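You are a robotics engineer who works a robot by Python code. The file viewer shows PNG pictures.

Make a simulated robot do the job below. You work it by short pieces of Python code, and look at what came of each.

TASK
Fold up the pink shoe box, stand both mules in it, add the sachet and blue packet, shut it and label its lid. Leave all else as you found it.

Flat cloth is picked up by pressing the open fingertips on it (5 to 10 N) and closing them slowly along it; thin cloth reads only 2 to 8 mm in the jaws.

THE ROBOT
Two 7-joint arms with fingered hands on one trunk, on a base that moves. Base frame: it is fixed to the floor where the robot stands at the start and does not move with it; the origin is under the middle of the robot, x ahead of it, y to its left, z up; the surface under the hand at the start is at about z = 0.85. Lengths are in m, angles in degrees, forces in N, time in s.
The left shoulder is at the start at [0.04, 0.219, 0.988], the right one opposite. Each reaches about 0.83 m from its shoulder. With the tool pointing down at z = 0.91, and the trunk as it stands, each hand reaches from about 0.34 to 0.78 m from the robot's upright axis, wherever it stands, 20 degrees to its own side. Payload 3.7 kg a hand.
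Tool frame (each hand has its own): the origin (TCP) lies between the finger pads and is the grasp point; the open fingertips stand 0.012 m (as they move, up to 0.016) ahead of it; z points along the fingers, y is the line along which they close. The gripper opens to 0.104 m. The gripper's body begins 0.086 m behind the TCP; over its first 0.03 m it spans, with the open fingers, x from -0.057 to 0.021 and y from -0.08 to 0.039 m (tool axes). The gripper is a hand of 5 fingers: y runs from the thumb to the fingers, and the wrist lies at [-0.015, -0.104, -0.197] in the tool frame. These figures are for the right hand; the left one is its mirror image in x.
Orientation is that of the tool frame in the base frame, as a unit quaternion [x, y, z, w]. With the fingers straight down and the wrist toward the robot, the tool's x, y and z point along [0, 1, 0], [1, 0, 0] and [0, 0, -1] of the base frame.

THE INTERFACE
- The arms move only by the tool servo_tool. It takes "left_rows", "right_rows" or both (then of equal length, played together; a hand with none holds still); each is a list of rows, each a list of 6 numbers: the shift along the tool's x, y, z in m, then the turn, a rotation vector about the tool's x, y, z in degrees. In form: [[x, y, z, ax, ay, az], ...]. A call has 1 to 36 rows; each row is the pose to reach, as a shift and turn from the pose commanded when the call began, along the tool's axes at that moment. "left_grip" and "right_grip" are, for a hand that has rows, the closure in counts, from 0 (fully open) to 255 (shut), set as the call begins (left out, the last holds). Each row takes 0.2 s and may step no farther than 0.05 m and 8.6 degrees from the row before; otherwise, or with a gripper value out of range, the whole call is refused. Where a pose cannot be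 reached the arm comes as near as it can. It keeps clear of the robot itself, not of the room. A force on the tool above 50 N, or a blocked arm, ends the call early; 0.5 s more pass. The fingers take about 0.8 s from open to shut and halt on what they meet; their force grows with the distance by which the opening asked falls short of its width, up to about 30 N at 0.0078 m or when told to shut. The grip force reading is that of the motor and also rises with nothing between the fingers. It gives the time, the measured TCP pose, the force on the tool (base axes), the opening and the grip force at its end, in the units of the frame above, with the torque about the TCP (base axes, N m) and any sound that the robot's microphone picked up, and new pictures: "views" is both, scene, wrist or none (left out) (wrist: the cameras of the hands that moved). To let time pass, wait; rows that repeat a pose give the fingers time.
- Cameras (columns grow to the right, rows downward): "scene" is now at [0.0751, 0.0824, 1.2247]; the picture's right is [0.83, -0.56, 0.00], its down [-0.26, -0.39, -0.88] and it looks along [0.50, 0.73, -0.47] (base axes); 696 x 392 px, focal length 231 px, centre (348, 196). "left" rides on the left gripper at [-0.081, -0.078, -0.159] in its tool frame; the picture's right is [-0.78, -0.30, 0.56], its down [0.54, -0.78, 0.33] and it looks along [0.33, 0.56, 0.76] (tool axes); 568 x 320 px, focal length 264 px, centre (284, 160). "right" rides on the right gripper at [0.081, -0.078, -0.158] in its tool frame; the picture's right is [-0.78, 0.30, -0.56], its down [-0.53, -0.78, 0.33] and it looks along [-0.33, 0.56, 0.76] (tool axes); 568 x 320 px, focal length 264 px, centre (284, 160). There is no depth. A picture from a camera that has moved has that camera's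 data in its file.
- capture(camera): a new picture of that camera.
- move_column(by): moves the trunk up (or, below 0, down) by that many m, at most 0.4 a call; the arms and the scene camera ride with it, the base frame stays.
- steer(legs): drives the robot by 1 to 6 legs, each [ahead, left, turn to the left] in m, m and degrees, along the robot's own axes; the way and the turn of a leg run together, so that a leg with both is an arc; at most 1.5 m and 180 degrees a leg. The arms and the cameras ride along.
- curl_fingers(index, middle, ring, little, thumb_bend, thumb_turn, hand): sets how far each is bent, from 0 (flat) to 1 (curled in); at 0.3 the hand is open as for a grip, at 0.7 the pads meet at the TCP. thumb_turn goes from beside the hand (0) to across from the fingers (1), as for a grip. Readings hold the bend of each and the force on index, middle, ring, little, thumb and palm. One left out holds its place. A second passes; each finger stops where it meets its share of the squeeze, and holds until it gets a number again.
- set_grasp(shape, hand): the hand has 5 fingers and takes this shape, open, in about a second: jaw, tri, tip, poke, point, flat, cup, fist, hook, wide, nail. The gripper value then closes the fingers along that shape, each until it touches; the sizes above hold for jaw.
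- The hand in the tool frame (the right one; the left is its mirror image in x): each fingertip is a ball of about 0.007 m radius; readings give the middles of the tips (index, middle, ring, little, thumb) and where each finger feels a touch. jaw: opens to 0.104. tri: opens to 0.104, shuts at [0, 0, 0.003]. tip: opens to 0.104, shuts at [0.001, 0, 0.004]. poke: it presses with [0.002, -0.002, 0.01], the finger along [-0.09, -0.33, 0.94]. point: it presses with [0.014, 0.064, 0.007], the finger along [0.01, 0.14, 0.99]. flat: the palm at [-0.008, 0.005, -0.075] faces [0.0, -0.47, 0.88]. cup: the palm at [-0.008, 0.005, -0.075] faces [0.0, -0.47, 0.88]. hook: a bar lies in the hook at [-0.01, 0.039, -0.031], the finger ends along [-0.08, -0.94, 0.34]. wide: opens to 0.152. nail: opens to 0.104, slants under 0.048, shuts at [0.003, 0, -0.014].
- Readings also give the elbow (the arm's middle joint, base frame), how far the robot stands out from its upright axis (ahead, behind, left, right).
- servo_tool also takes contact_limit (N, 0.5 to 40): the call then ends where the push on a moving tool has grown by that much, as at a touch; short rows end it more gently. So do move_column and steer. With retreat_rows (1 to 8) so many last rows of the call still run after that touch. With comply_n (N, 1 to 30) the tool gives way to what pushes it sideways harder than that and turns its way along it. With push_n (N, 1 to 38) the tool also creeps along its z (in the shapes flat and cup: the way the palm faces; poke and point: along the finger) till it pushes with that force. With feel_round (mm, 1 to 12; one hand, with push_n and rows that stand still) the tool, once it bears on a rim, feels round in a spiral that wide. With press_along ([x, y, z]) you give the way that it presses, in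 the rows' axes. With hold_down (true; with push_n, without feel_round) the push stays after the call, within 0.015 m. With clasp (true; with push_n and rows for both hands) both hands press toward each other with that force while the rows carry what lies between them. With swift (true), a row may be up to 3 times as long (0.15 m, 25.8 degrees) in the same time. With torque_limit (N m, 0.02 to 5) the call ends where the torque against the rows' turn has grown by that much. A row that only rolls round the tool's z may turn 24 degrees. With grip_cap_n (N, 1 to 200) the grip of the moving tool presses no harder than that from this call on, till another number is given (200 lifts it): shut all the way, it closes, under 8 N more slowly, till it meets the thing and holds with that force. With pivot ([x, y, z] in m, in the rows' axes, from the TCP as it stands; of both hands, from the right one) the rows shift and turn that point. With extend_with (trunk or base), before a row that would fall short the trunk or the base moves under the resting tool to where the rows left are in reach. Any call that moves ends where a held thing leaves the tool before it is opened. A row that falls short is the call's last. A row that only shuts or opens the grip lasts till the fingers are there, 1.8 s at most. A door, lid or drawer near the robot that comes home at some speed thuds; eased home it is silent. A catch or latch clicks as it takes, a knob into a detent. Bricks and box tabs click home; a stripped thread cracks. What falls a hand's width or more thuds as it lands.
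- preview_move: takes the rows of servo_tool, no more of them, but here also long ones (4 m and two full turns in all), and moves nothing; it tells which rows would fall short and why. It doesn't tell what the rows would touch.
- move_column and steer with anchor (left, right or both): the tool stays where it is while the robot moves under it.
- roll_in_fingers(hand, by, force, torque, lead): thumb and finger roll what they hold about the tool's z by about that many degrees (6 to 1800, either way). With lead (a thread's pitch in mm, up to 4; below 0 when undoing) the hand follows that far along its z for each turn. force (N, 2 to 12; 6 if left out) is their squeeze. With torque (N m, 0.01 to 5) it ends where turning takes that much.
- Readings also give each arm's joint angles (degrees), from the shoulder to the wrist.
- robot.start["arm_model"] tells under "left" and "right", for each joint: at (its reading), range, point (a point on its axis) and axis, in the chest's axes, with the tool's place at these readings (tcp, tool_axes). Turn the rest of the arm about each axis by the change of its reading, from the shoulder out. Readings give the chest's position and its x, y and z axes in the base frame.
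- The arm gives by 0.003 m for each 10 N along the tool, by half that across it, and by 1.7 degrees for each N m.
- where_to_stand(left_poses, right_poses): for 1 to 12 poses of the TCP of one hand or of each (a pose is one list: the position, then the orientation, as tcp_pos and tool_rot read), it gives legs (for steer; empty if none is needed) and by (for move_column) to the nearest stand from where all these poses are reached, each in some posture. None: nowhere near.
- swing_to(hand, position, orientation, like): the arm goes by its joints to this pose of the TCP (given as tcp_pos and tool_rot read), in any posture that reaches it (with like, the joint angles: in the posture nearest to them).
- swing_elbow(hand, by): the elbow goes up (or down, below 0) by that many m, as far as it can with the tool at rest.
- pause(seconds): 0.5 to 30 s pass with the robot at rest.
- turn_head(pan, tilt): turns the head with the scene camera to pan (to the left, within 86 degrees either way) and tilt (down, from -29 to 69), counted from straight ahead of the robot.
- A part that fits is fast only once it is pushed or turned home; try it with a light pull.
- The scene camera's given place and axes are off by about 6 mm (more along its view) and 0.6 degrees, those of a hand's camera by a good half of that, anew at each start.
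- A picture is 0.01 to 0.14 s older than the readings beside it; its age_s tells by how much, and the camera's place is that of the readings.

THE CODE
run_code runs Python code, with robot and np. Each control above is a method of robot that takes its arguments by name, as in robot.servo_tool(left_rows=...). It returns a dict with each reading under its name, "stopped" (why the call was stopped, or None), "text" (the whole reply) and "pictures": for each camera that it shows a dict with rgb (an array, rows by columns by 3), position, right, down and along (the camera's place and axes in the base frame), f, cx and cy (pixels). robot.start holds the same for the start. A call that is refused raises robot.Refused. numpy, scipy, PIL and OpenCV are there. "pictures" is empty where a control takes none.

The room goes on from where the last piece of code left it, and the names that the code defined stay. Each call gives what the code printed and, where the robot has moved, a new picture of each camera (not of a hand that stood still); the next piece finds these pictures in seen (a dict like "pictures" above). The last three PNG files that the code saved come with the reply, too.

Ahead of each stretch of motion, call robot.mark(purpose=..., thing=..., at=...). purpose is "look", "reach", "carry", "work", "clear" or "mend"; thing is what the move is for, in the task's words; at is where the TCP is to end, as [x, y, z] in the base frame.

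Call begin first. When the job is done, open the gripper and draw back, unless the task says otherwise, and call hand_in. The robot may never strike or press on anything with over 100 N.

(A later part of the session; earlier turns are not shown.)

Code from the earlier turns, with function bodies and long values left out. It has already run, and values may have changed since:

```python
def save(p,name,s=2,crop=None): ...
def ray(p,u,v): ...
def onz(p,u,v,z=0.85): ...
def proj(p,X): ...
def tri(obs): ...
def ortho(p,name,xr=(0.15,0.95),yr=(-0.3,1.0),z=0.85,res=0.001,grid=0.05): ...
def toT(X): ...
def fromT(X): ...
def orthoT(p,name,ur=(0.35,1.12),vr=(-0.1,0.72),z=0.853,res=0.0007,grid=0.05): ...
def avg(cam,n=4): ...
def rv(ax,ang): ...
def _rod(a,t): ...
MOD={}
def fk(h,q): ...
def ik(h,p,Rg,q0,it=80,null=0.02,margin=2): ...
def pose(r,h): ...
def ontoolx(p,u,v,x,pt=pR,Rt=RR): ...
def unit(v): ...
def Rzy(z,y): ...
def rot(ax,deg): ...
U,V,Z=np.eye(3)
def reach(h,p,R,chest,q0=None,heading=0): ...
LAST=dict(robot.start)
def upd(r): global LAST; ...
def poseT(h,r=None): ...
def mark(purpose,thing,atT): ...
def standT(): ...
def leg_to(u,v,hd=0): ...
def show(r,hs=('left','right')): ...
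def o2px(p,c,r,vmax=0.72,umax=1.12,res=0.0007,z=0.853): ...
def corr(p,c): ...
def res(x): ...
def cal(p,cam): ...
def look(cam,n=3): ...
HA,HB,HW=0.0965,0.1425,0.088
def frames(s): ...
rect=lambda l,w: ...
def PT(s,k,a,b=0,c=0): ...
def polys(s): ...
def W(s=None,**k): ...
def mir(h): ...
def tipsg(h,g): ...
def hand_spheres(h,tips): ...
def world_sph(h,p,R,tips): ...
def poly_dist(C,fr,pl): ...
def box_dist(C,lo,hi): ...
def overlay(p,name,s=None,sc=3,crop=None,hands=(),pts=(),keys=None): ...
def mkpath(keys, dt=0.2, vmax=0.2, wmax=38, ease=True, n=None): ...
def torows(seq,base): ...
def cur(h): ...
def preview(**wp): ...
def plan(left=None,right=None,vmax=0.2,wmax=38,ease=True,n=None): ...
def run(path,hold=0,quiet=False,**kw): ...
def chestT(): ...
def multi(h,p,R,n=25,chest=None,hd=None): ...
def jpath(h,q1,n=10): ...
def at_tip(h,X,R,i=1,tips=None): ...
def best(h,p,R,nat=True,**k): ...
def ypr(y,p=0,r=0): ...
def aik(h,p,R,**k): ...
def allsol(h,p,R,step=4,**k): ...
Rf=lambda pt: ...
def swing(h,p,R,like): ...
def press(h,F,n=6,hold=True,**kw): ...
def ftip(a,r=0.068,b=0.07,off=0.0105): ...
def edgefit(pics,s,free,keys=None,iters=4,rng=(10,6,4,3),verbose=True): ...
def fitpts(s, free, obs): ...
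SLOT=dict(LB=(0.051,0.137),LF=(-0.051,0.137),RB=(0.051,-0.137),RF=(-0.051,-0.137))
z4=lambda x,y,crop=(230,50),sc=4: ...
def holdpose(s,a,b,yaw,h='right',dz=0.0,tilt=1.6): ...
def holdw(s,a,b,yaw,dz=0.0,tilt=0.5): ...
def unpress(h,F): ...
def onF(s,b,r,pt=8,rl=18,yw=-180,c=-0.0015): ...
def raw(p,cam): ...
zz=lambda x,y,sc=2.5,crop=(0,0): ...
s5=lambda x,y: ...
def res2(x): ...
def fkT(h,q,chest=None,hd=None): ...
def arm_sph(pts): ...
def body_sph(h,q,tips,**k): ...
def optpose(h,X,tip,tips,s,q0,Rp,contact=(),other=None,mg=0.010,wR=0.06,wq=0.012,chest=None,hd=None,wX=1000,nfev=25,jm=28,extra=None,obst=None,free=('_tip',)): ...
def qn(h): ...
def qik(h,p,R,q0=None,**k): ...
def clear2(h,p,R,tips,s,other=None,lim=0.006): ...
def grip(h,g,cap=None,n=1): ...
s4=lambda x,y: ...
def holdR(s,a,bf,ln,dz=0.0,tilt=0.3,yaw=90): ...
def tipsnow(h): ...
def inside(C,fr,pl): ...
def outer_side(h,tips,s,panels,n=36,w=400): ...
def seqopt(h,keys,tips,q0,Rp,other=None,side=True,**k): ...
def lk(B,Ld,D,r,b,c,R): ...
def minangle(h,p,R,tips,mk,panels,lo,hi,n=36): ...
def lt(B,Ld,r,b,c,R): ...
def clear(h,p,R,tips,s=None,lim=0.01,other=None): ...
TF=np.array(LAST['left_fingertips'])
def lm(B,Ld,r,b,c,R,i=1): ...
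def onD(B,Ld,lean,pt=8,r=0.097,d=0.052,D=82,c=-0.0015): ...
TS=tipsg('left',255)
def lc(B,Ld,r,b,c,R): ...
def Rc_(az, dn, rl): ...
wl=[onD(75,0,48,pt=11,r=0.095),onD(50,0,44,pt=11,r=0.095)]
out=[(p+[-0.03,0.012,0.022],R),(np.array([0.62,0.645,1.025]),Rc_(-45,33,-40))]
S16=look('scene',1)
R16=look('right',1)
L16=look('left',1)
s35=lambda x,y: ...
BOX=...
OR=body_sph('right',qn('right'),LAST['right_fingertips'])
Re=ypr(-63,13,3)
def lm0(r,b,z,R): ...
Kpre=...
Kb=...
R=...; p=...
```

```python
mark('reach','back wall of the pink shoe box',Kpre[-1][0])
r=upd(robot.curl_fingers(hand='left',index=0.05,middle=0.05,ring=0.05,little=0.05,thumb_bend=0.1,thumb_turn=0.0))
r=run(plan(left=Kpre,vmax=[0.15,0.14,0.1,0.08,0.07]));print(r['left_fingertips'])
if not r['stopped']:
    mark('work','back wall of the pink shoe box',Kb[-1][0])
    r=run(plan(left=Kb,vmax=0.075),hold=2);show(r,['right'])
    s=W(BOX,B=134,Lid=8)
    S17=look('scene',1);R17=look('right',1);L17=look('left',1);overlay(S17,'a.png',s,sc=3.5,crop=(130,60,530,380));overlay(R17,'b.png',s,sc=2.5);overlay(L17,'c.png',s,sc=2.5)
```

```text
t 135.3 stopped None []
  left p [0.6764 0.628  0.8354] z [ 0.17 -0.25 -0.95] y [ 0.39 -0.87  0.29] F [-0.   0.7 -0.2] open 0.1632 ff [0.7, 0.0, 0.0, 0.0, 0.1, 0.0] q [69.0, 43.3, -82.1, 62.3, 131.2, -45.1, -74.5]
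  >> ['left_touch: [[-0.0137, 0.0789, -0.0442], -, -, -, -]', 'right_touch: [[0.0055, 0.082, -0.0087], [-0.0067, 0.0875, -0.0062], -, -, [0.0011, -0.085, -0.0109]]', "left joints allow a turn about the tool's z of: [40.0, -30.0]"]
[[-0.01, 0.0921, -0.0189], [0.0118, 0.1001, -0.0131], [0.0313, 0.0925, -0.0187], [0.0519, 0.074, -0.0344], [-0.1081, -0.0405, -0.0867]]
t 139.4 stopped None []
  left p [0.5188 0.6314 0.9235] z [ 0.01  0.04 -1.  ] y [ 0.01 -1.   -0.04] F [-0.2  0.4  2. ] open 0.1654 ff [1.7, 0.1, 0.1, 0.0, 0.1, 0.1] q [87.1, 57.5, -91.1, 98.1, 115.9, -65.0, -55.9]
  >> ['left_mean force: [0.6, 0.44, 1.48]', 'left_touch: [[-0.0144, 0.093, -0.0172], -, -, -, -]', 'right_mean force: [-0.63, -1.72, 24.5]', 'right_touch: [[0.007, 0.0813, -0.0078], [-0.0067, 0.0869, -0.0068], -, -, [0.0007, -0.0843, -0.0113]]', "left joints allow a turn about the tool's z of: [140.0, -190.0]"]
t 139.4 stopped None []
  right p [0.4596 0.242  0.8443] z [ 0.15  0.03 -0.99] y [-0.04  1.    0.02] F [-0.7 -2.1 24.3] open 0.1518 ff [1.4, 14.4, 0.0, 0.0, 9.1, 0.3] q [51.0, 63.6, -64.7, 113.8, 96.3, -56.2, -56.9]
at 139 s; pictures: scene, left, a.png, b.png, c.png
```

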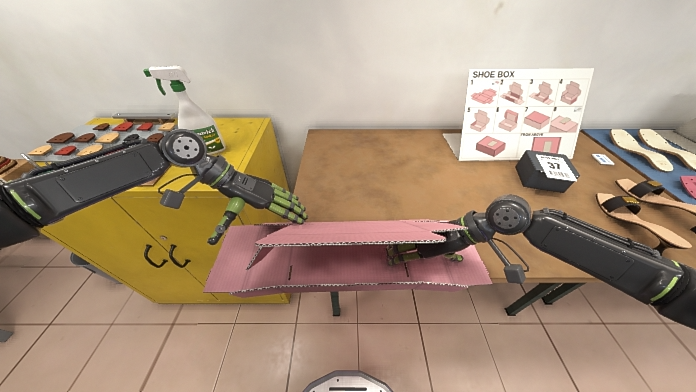

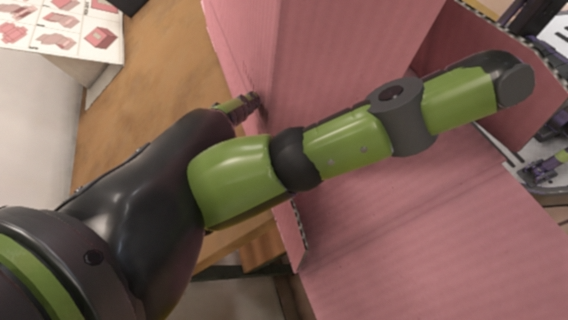

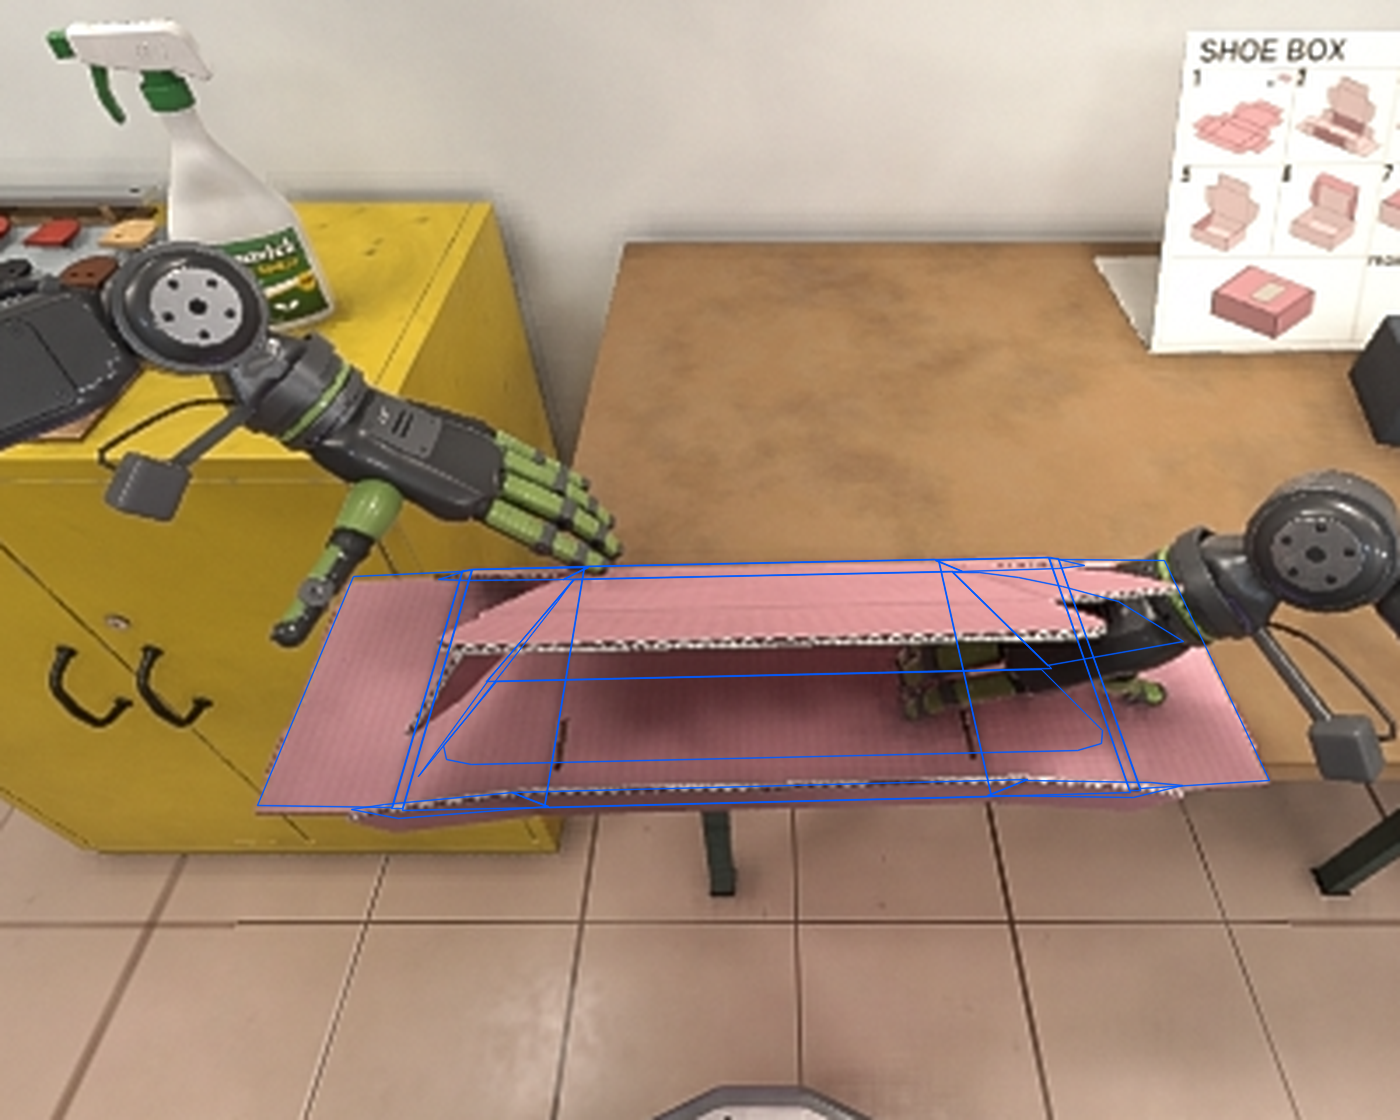

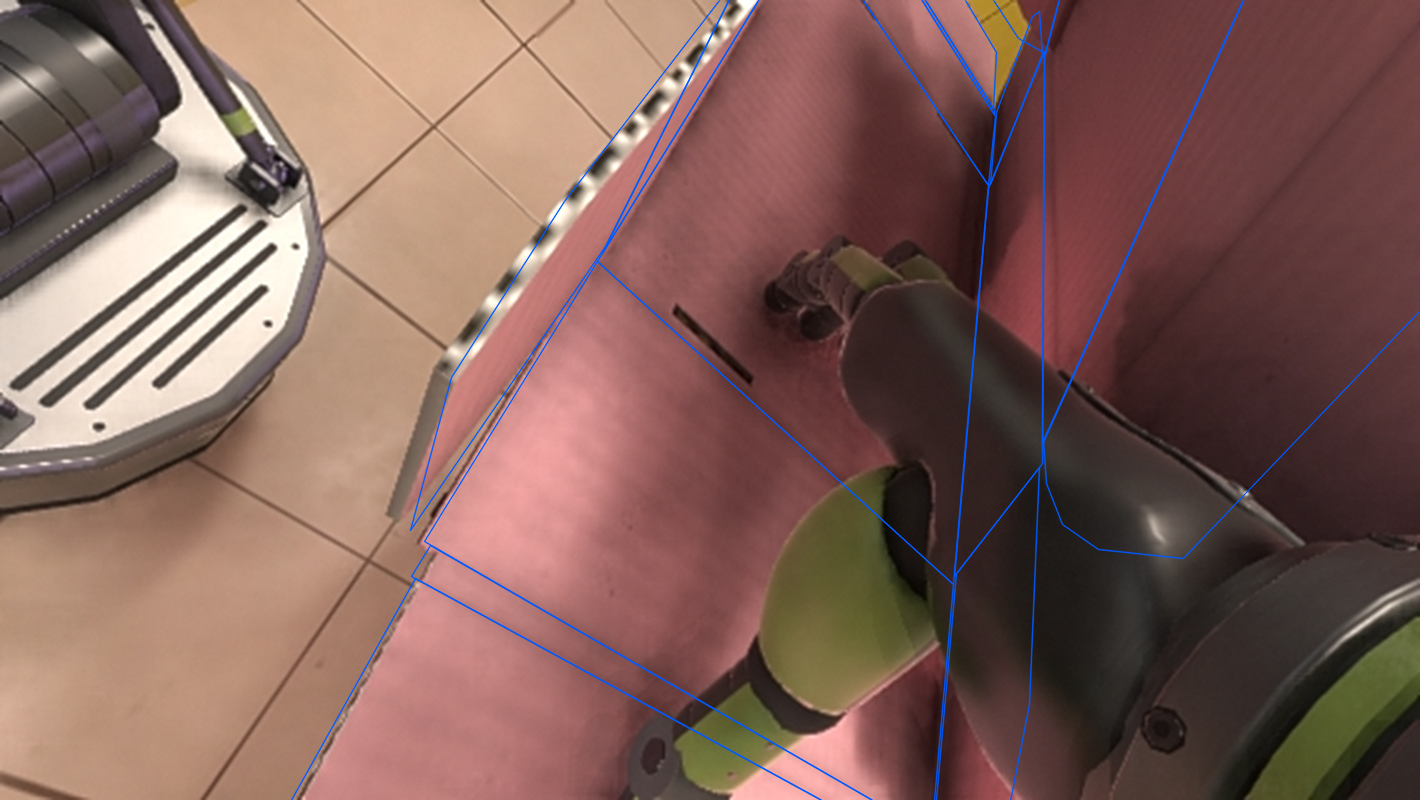

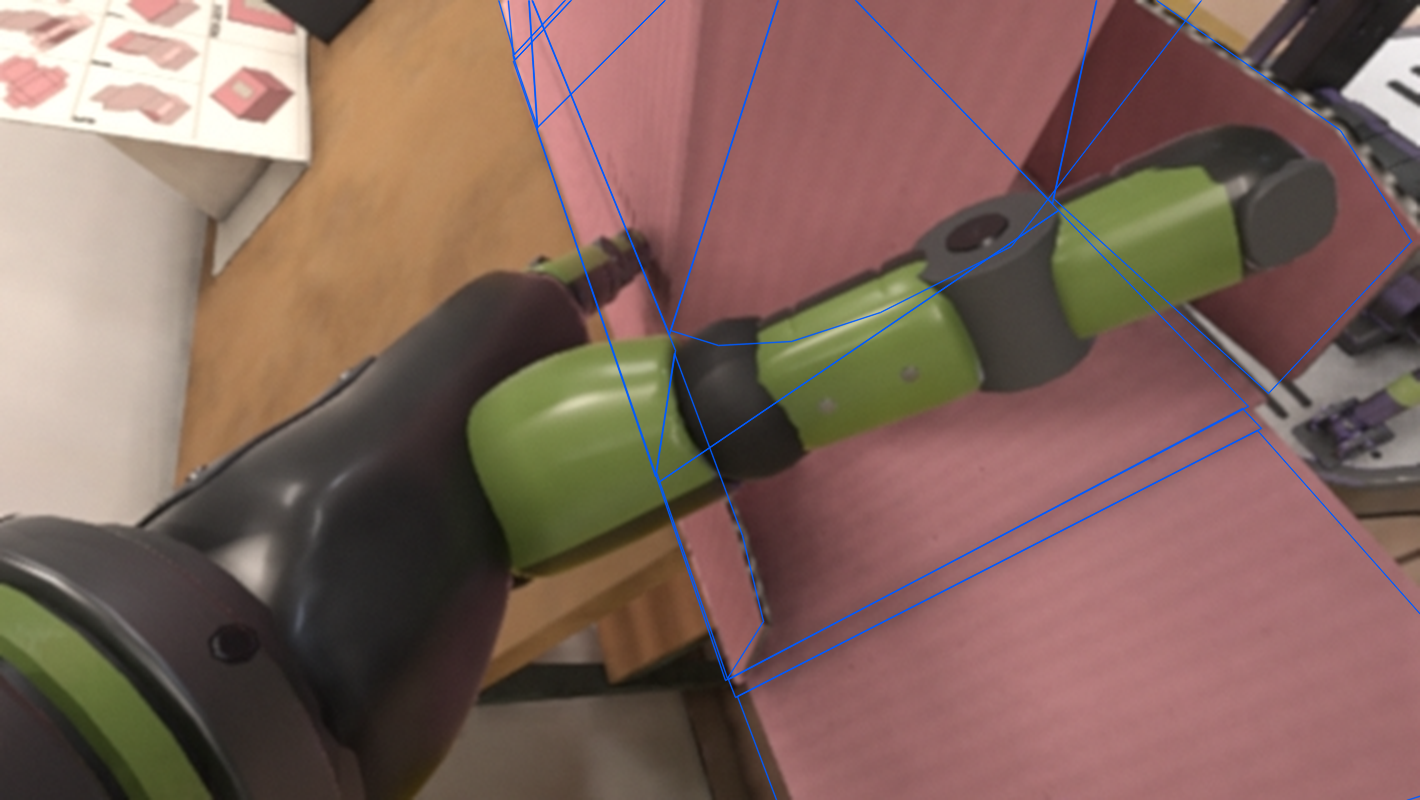

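```python
wl=[lt(141,0,0.020,0.112,-0.009,ypr(-90,-4)),lt(150,0,0.018,0.112,-0.009,ypr(-90,-5))]
r=run(plan(left=wl,vmax=0.03,ease=False),contact_limit=6);show(r,['right'])
S18=look('scene',1);L18=look('left',1)
X=poseT('left')[0]+poseT('left')[1]@np.array(LAST['left_fingertips'][0]);d=X-PT(BOX,'B',0,0.112);print(np.degrees(np.arctan2(d[2],d[0]))+np.degrees(0.009/0.107))
overlay(S18,'a.png',W(BOX,B=143,Lid=0),sc=3.5,crop=(130,60,530,380));overlay(L18,'c.png',W(BOX,B=143,Lid=0),sc=2.5)
```

```text
[left off target by 0.0156 m, 2.3 deg]
t 140.9 stopped stopped in row 5 (left hand): the force on the tool changed by as much as was asked; the commanded pose now lies on the row's line, as far along as the tool got []
  left p [0.5108 0.6308 0.9151] z [ 0.    0.05 -1.  ] y [ 0.01 -1.   -0.05] F [2.4 0.1 4.1] open 0.1671 ff [4.6, 0.0, 0.0, 0.1, 0.1, 0.1] q [86.1, 58.3, -91.2, 100.1, 114.4, -63.9, -54.6]
  >> ['left_touch: [[-0.0114, 0.095, -0.0188], -, -, -, -]', 'right_touch: [[0.007, 0.0819, -0.0088], [-0.0066, 0.0879, -0.0075], -, -, [-0.0001, -0.085, -0.0108]]', "left joints allow a turn about the tool's z of: [140.0, -190.0]", "stopped in row 5 (left hand): the force on the tool changed by as much as was asked; the commanded pose now lies on the row's line, as far along as the tool got"]
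t 140.9 stopped stopped in row 5 (left hand): the force on the tool changed by as much as was asked; the commanded pose now lies on the row's line, as far along as the tool got []
  right p [0.4592 0.2429 0.8433] z [ 0.15  0.03 -0.99] y [-0.04  1.    0.02] F [-1.3 -0.9 24.4] open 0.1517 ff [1.6, 15.2, 0.1, 0.0, 10.1, 2.6] q [50.9, 63.7, -64.7, 114.0, 96.3, -56.0, -56.9]
138.3035305992605
at 141 s; pictures: scene, left, a.png, c.png
```

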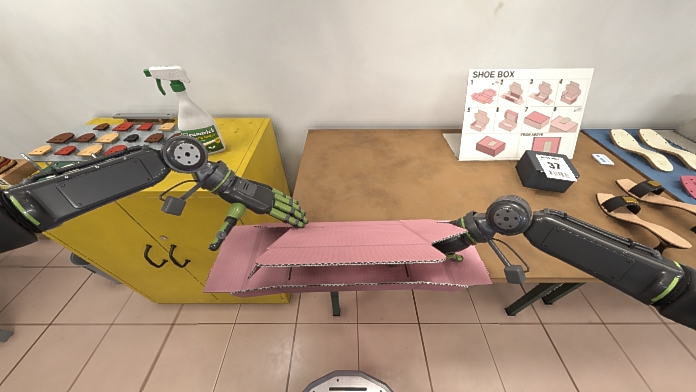

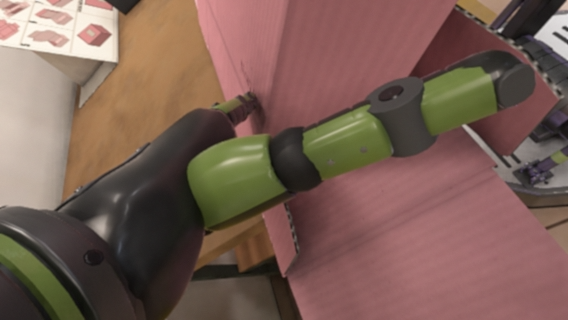

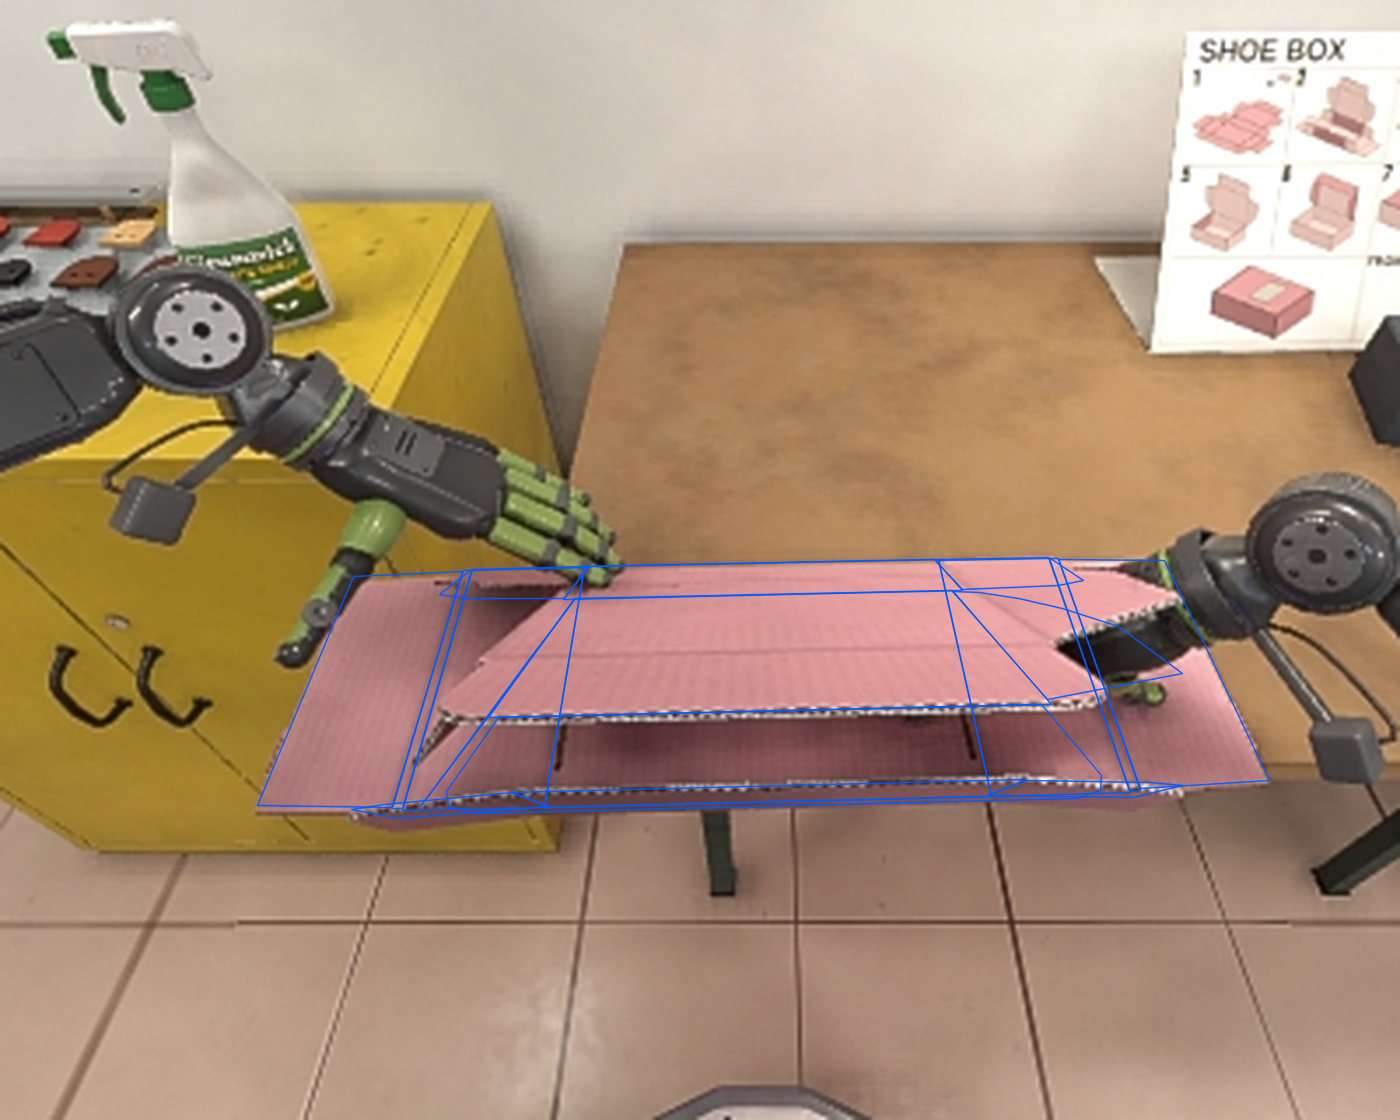

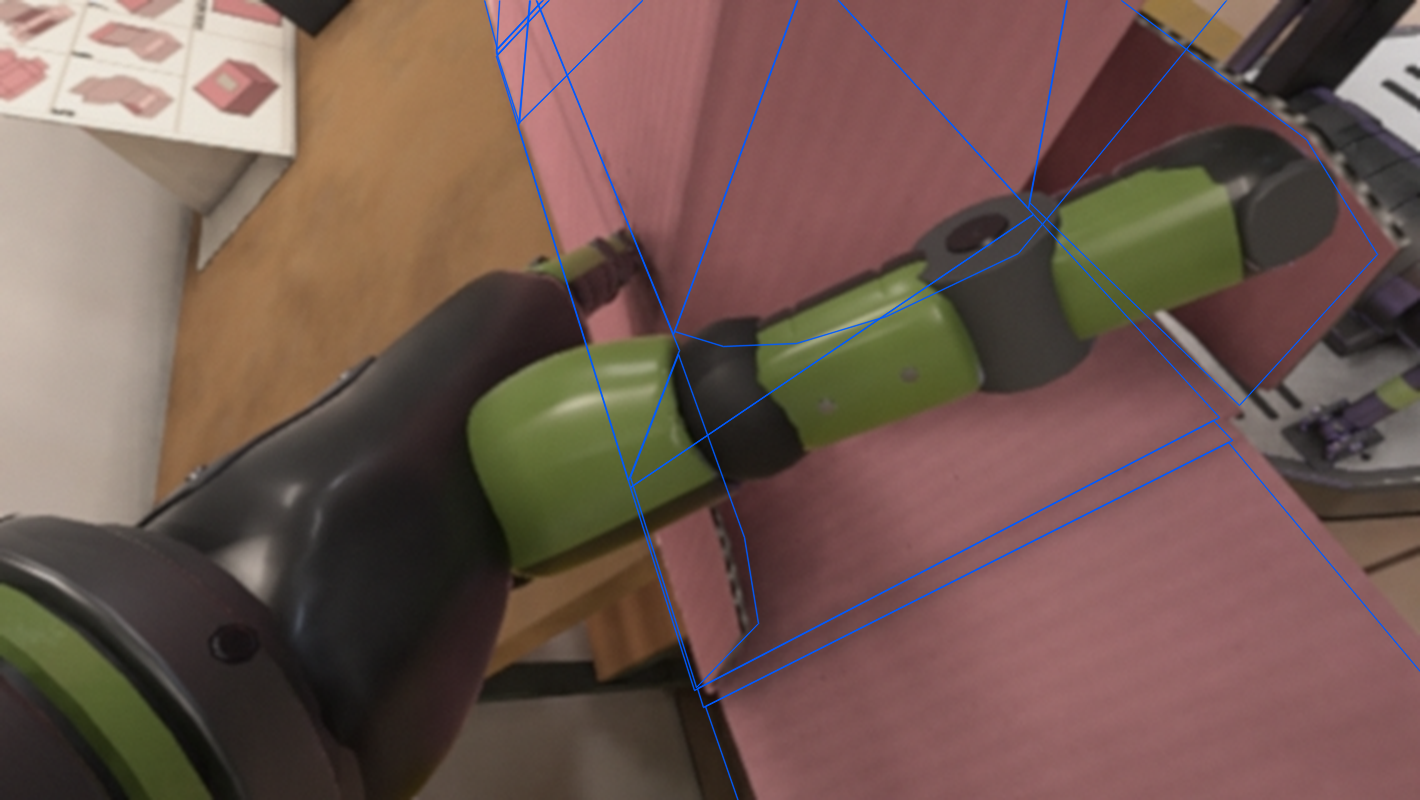

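```python
wl=[lt(120,0,0.028,0.112,-0.011,ypr(-90,0)),lt(98,0,0.034,0.112,-0.011,ypr(-88,5)),lt(72,0,0.038,0.113,-0.011,ypr(-83,10)),lt(54,-2,0.036,0.118,-0.012,ypr(-79,12)),lt(44,-2,0.028,0.16,-0.012,ypr(-77,10))]
mark('clear','lid of the pink shoe box',wl[-1][0])
print([clear('left',*a,TF,None,0.025) for a in wl])
r=run(plan(left=wl,vmax=[0.1,0.12,0.1,0.07,0.07]))
s=W(BOX,B=55,Lid=-2)
S19=look('scene',1);R19=look('right',1);L19=look('left',1);overlay(S19,'a.png',s,sc=3.5,crop=(130,10,530,330));overlay(R19,'b.png',s,sc=2.5);overlay(L19,'c.png',s,sc=2.5)
```

```text
[{}, {}, {}, {}, {}]
t 144.2 stopped None []
  left p [0.6617 0.6771 0.8868] z [ 0.04 -0.15 -0.99] y [ 0.21 -0.97  0.15] F [-0.5  0.1  0.6] open 0.1664 ff [0.1, 0.1, 0.0, 0.0, 0.0, 0.1] q [77.7, 41.5, -82.9, 51.9, 128.4, -69.1, -78.9]
  >> ['right_touch: [[0.0068, 0.0833, -0.0088], [-0.0067, 0.087, -0.0068], -, -, [0.0001, -0.0856, -0.0112]]', "left joints allow a turn about the tool's z of: [20.0, -50.0]"]
at 144 s; pictures: scene, left, a.png, b.png, c.png
```

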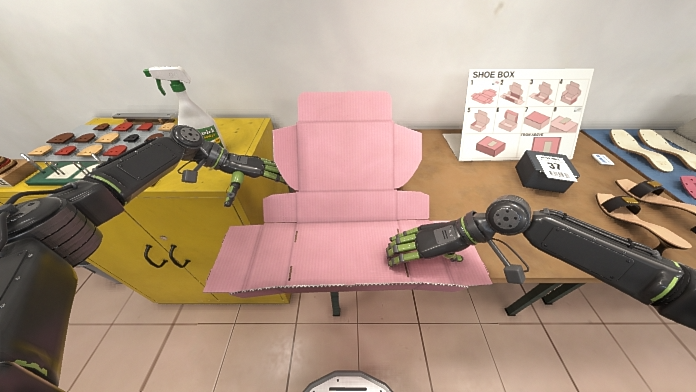

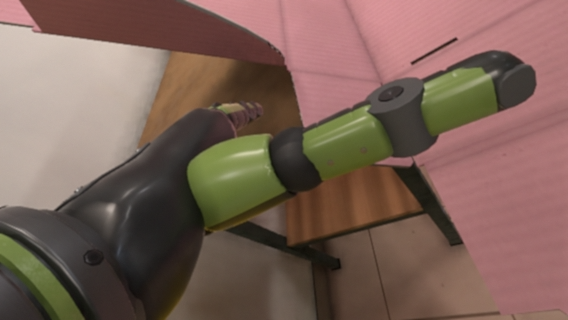

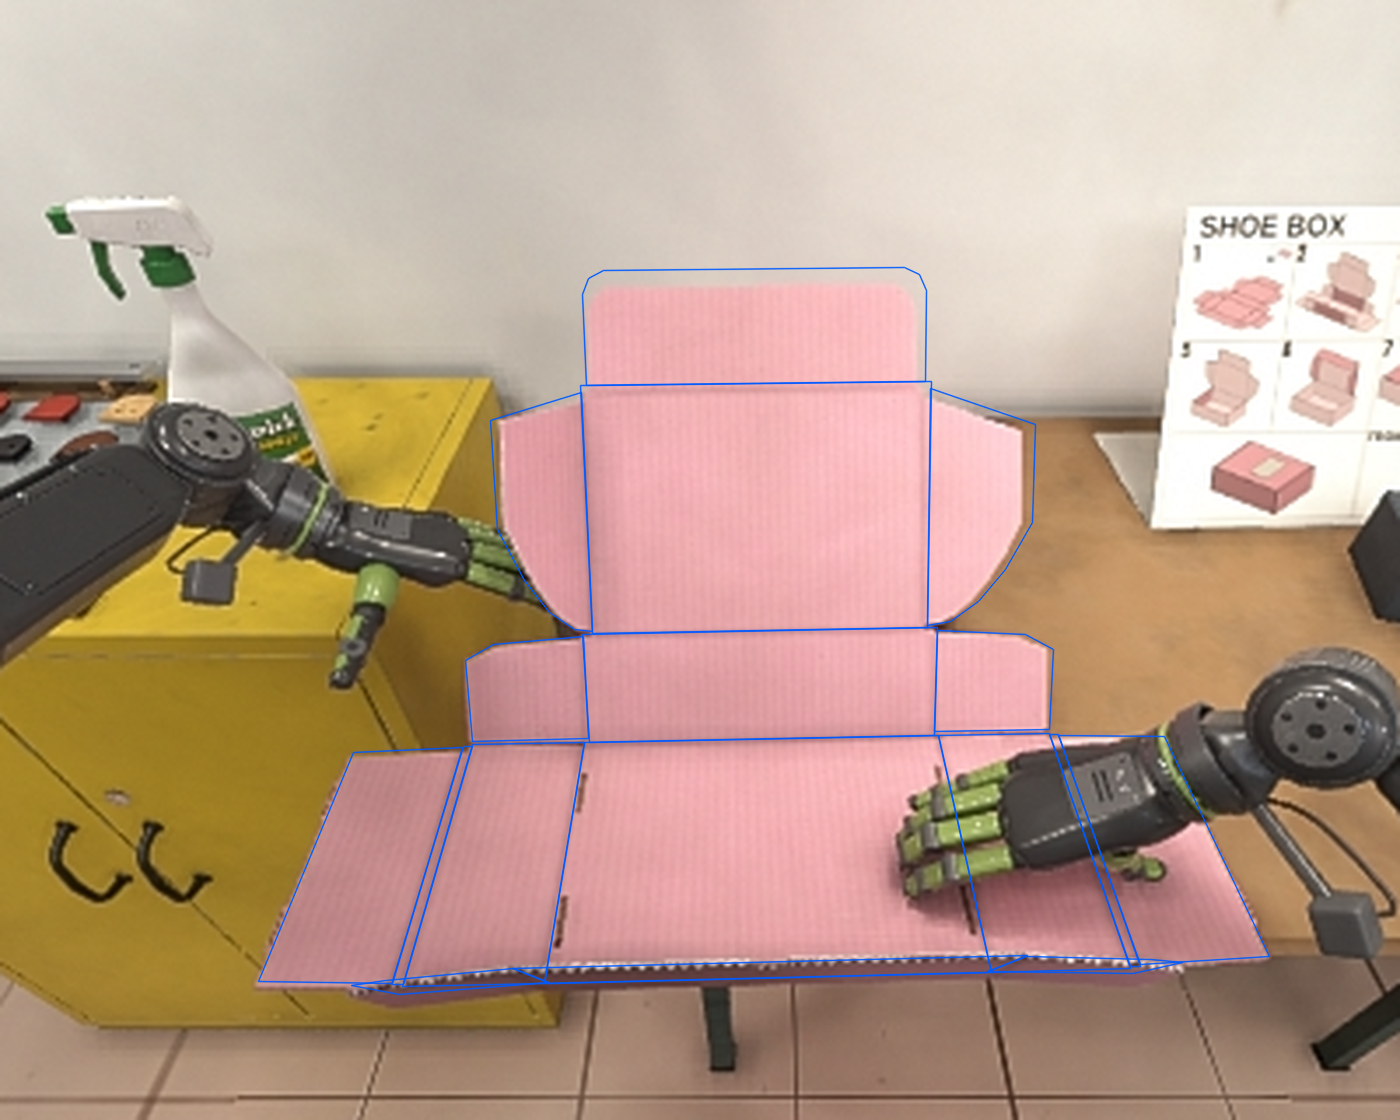

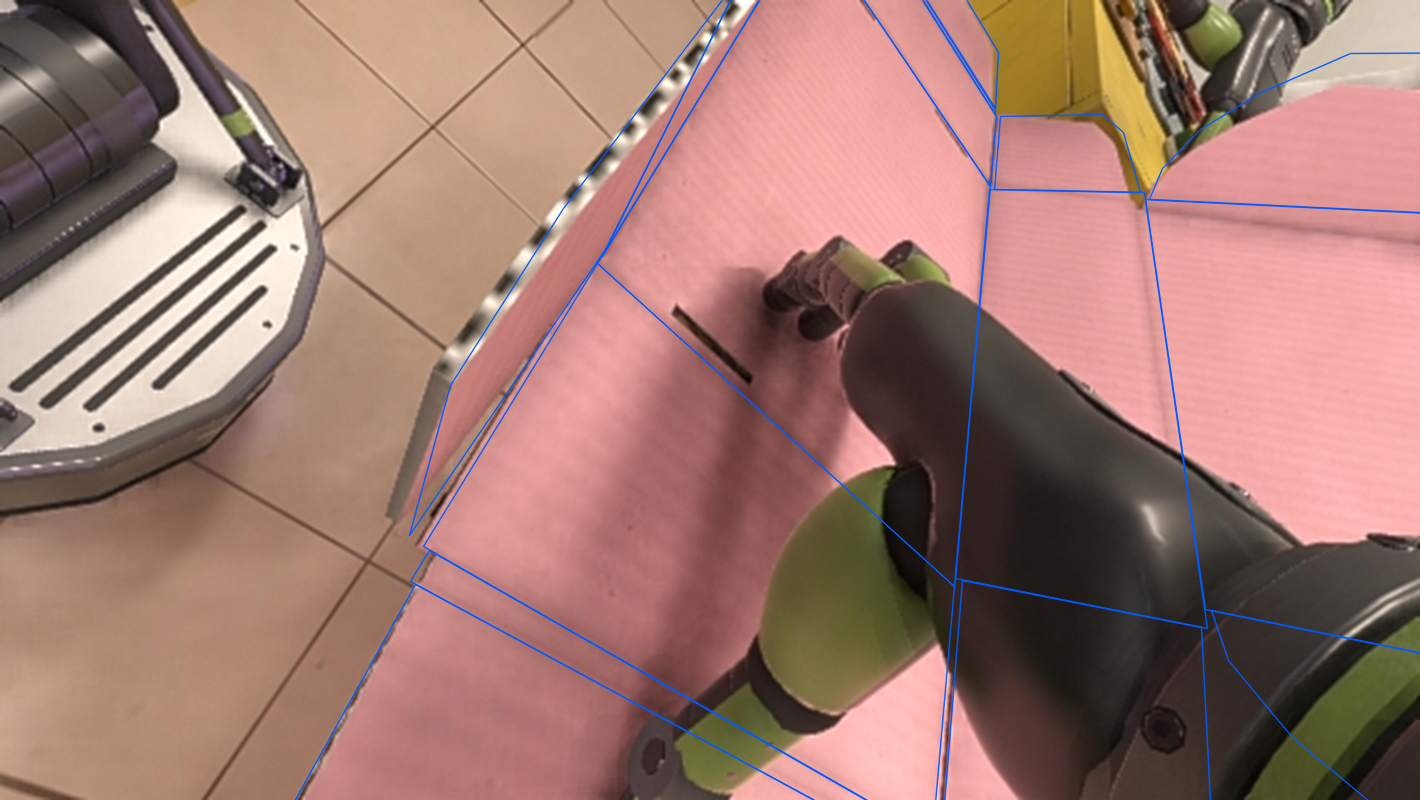

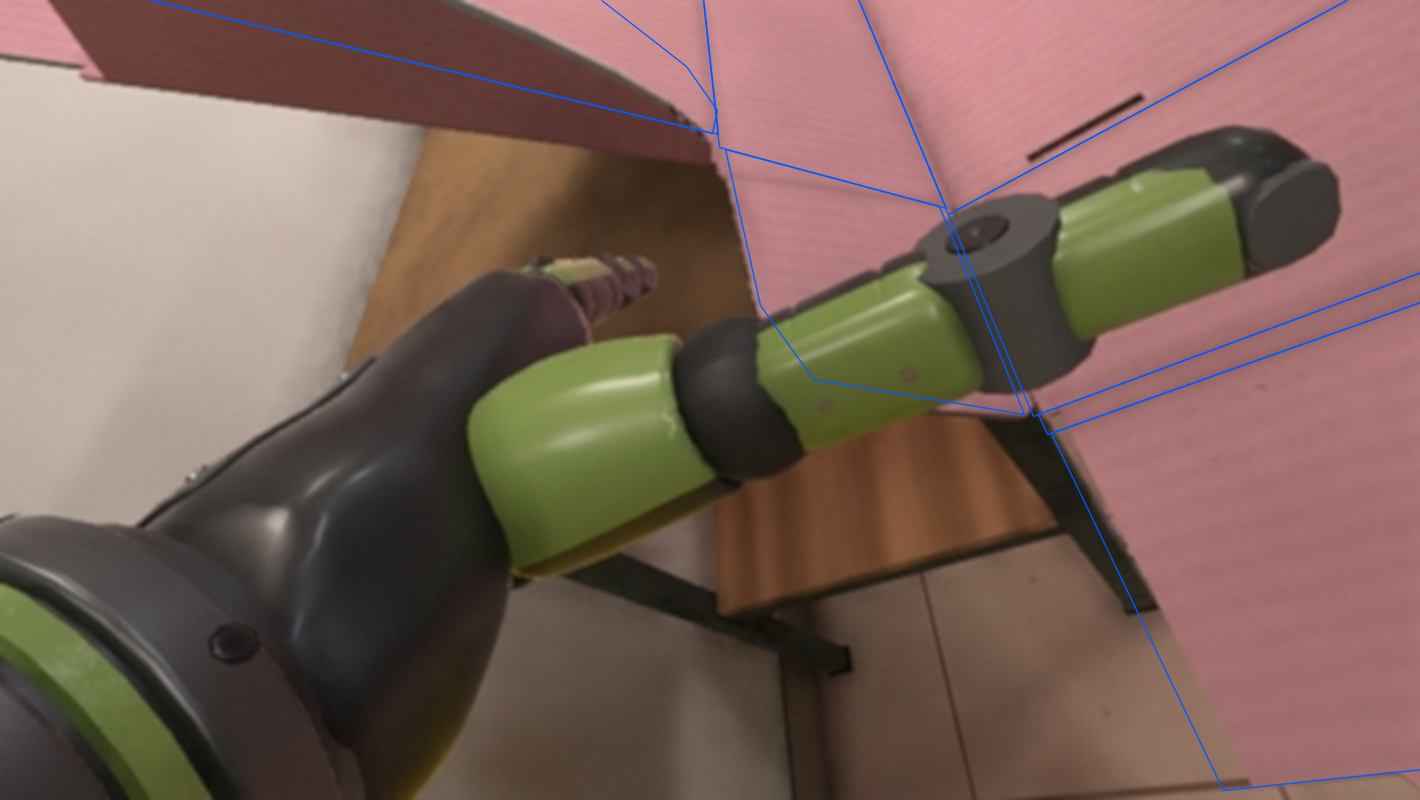

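```python
import inspect,types
names=[k for k,v in globals().items() if isinstance(v,types.FunctionType)]
BOX.update(B=52.5,Lid=-3,DL=50,DR=-7,F=74,FL=-5)
ps=look('scene');pl=look('left');pr=look('right')
overlay(ps,'s.png',BOX,sc=2.2)
overlay(pl,'l.png',BOX,sc=2.2)
overlay(pr,'r.png',BOX,sc=2.2)
print(LAST['text'])
```

```text
time_s: 144.2
left_tcp_pos: [0.3135, 0.8933, 0.8868]
left_tool_rot: [0.945, 0.318, 0.028, 0.071]
left_contact_force: [-0.5, -0.1, 0.6]
left_torque: [0.01, -0.01, 0.01]
left_opening: 0.1664
left_finger_force: 0.0
left_shape: fingers
left_bend: [0.07, 0.05, 0.05, 0.02, 0.1, 0.0]
left_finger forces: [0.1, 0.1, 0.0, 0.0, 0.0, 0.1]
left_fingertips: [[-0.0047, 0.0884, -0.0149], [0.0118, 0.1001, -0.0131], [0.0313, 0.0925, -0.0187], [0.0519, 0.074, -0.0344], [-0.1081, -0.0432, -0.0881]]
left_joint angles: [77.7, 41.5, -82.9, 51.9, 128.4, -69.1, -78.9]
left_elbow: [-0.0322, 0.9136, 1.1038]
right_tcp_pos: [0.3138, 0.4146, 0.8433]
right_tool_rot: [-0.235, 0.969, 0.029, 0.071]
right_contact_force: [-0.3, -2.2, 24.6]
right_still pressing with: 25
right_torque: [0.43, 0.19, 0.23]
right_opening: 0.1517
right_finger_force: 0.1
right_shape: wide
right_bend: [0.14, 0.16, 0.13, 0.0, 0.0, 1.0]
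right_finger forces: [1.8, 13.3, 0.0, 0.1, 9.8, 0.0]
right_fingertips: [[0.0059, 0.0827, -0.0139], [-0.0112, 0.0829, -0.0143], [-0.0281, 0.0836, -0.0178], [-0.0451, 0.0777, -0.0377], [0.0004, -0.0849, -0.0173]]
right_touch: [[0.0068, 0.0833, -0.0088], [-0.0067, 0.087, -0.0068], -, -, [0.0001, -0.0856, -0.0112]]
right_joint angles: [50.9, 63.6, -64.7, 113.9, 96.3, -56.1, -56.9]
right_elbow: [0.244, 0.0367, 1.0612]
left joints allow a turn about the tool's z of: [20.0, -50.0]
trunk travel left (down, up): [-0.389, 0.083]
robot x, y, heading: [-0.1189, 0.4191, 24.8]
stands out: [0.664, 0.351, 0.481, 0.568]
chest position: [-0.1179, 0.4187, 1.1519]
chest axes: [[0.9077, 0.4196, 0.0001], [-0.4196, 0.9077, -0.0006], [-0.0004, 0.0005, 1.0]]
head pan, tilt: [0.0, 44.9]
at 144 s; pictures: s.png, l.png, r.png
```

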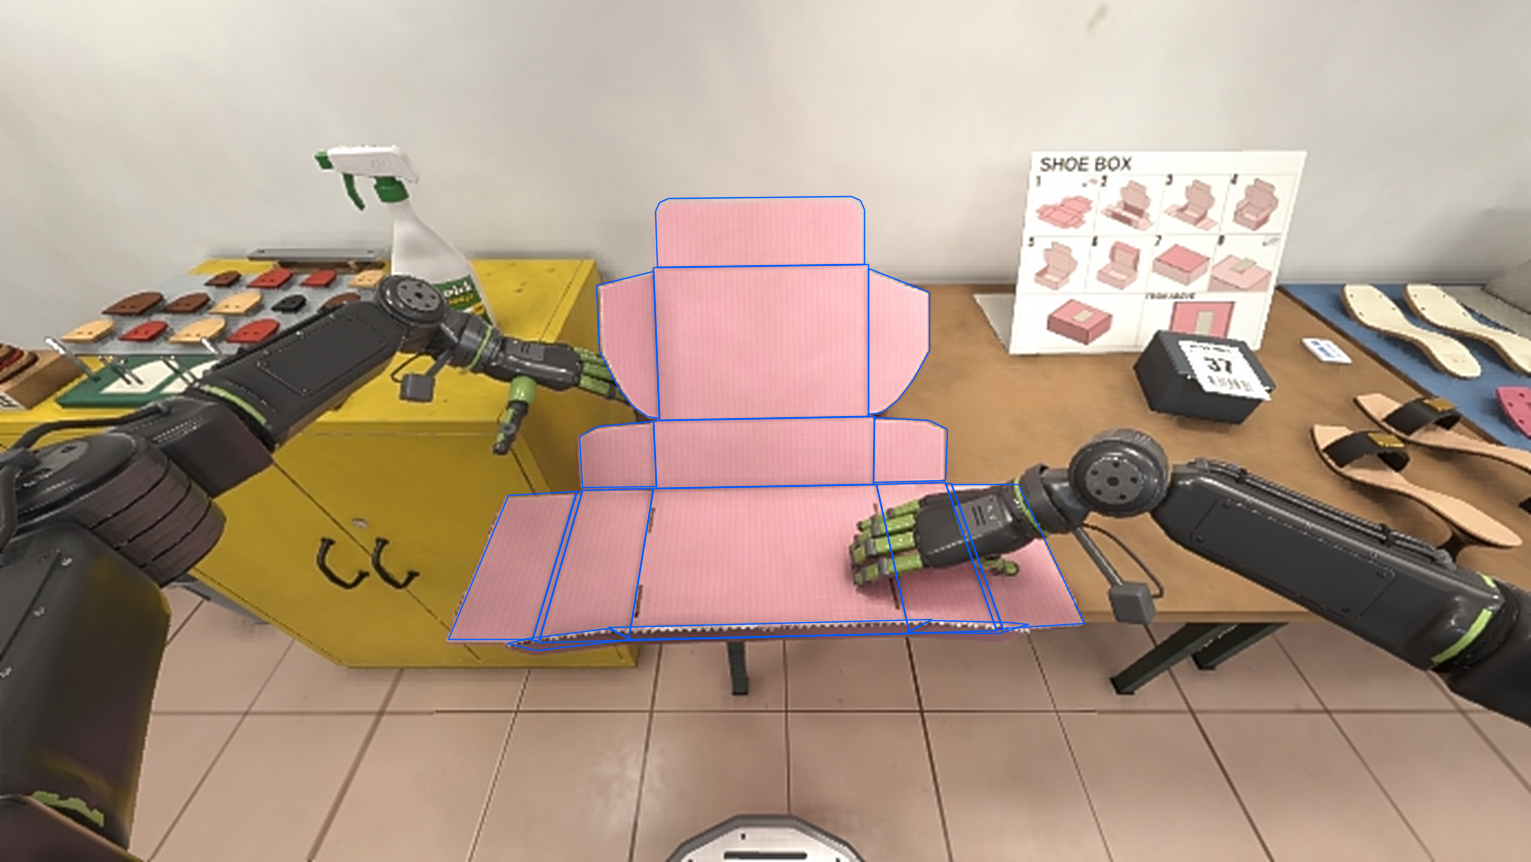

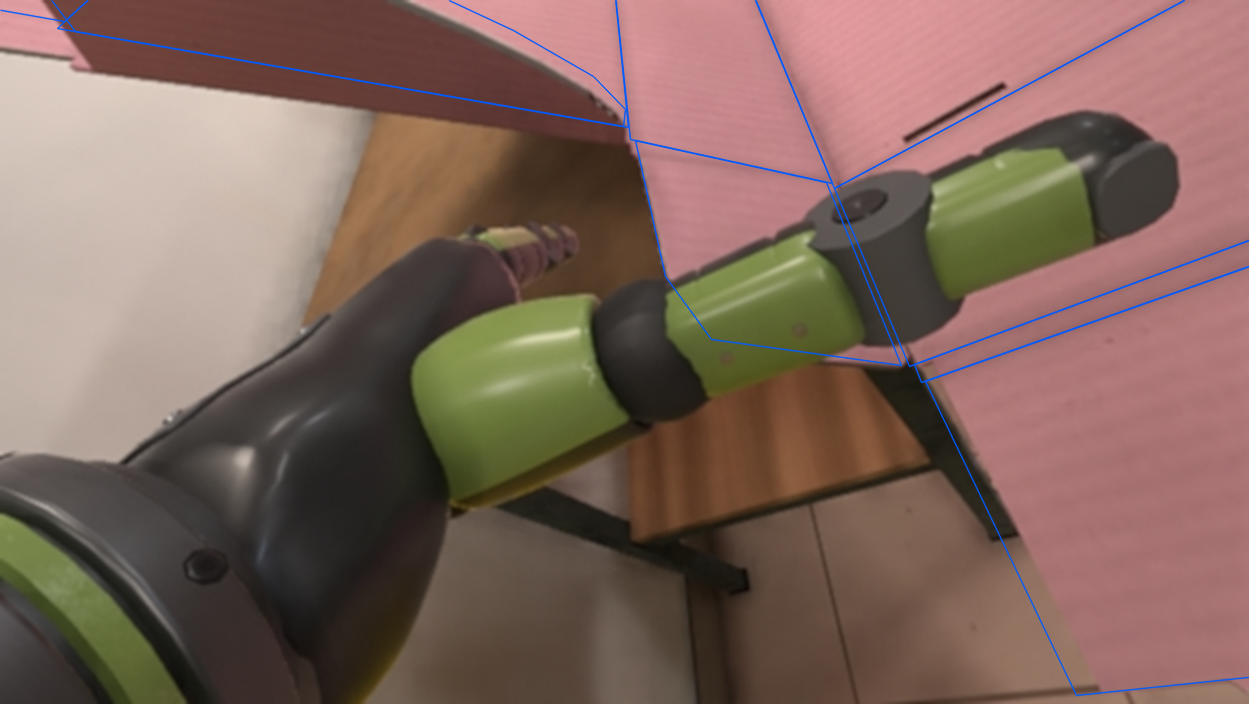

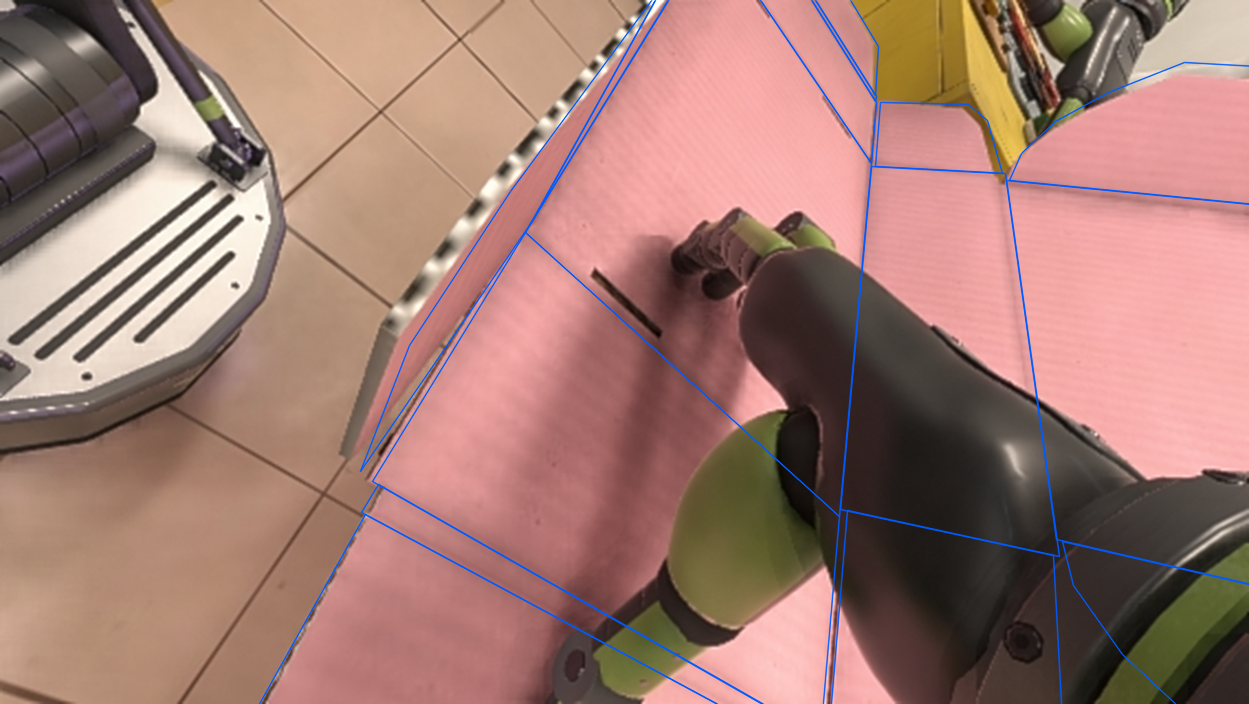

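```python
print(MOD['left']['rng'])
obs=[(ps,zz(657,203,2.2),'Tuck',(0,0.127,0.065,0.127)),(ps,zz(760,197,2.2),'Tuck',(0.081,0.1,0.081,-0.1)),(ps,zz(760,266,2.2),'Tuck',(0,0.1,0,-0.1))]
TF=np.array(LAST['left_fingertips'])
OR=body_sph('right',qn('right'),LAST['right_fingertips'])
print(poseT('left'))
for yaw in(-90,-77,-65,-50):
  for pt in(0,10,25):
    R=ypr(yaw,pt);o=[]
    for k,th in(('BL',0),('BL',60),('BL',135),('FL',0),('FL',60),('FL',135)):
        s=W(BOX,**{k:th});p,_=at_tip('left',PT(s,k,0.062,0.045,-0.0085),R,1,TF);o.append(best('left',p,R)[0])
    print(yaw,pt,o)
```

```text
[[ -66.  170.]
 [ -23.  147.]
 [-147.  147.]
 [   2.  144.]
 [-164.  164.]
 [-115.  115.]
 [-172.  172.]]
(array([0.6617, 0.6771, 0.8868]), array([[ 0.9773,  0.2082,  0.0397],
       [ 0.2118, -0.9662, -0.1469],
       [ 0.0078,  0.152 , -0.9883]]))
-90 0 [-1, -1, -1, 42, -1, -1]
-90 10 [-1, -1, -1, 37, -1, -1]
-90 25 [-1, -1, -1, 31, -1, -1]
-77 0 [-1, -1, -1, 48, -1, -1]
-77 10 [-1, -1, -1, 46, -1, -1]
-77 25 [-1, -1, -1, 43, -1, -1]
-65 0 [-1, -1, -1, 40, -1, -1]
-65 10 [-1, -1, -1, 42, -1, -1]
-65 25 [-1, -1, -1, 49, -1, -1]
-50 0 [38, -1, -1, 27, -1, -1]
-50 10 [41, -1, -1, 28, -1, -1]
-50 25 [36, -1, -1, 33, -1, -1]
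at 144 s; pictures: none, as the robot has not moved
```

```python
p,R=poseT('left');print(best('left',p,R),qik('left',p,R),qn('left'))
R=ypr(-77,10)
for k,th in(('BL',0),('BL',60),('BL',135),('FL',0),('FL',60),('FL',135)):
    s=W(BOX,**{k:th});p,_=at_tip('left',PT(s,k,0.062,0.045,-0.0085),R,1,TF);print(k,th,p,qik('left',p,R),best('left',p,R),best('left',p,R,nat=False))
```

```text
(-1, None, None) None [ 77.7  41.5 -82.9  51.9 128.4 -69.1 -78.9]
BL 0 [0.5784 0.721  0.8527] None (-1, None, None) (-1, None, None)
BL 60 [0.533  0.6963 0.888 ] None (-1, None, None) (-1, None, None)
BL 135 [0.5344 0.6202 0.8883] None (-1, None, None) (-1, None, None)
FL 0 [0.3308 0.7154 0.8631] [ 65.7293  70.4683 -79.465   89.2808 128.8571 -58.3247 -76.6484] (46, array([ 45.,  67., -52.,  89., 118., -66., -71.]), array([0.03, 0.92, 1.06])) (55, array([ 66.,  70., -79.,  89., -51.,  58., 103.]), array([0.04, 0.93, 1.11]))
FL 60 [0.387  0.6931 0.8791] None (-1, None, None) (-1, None, None)
FL 135 [0.3891 0.6169 0.8792] None (-1, None, None) (-1, None, None)
at 144 s; pictures: none, as the robot has not moved
```

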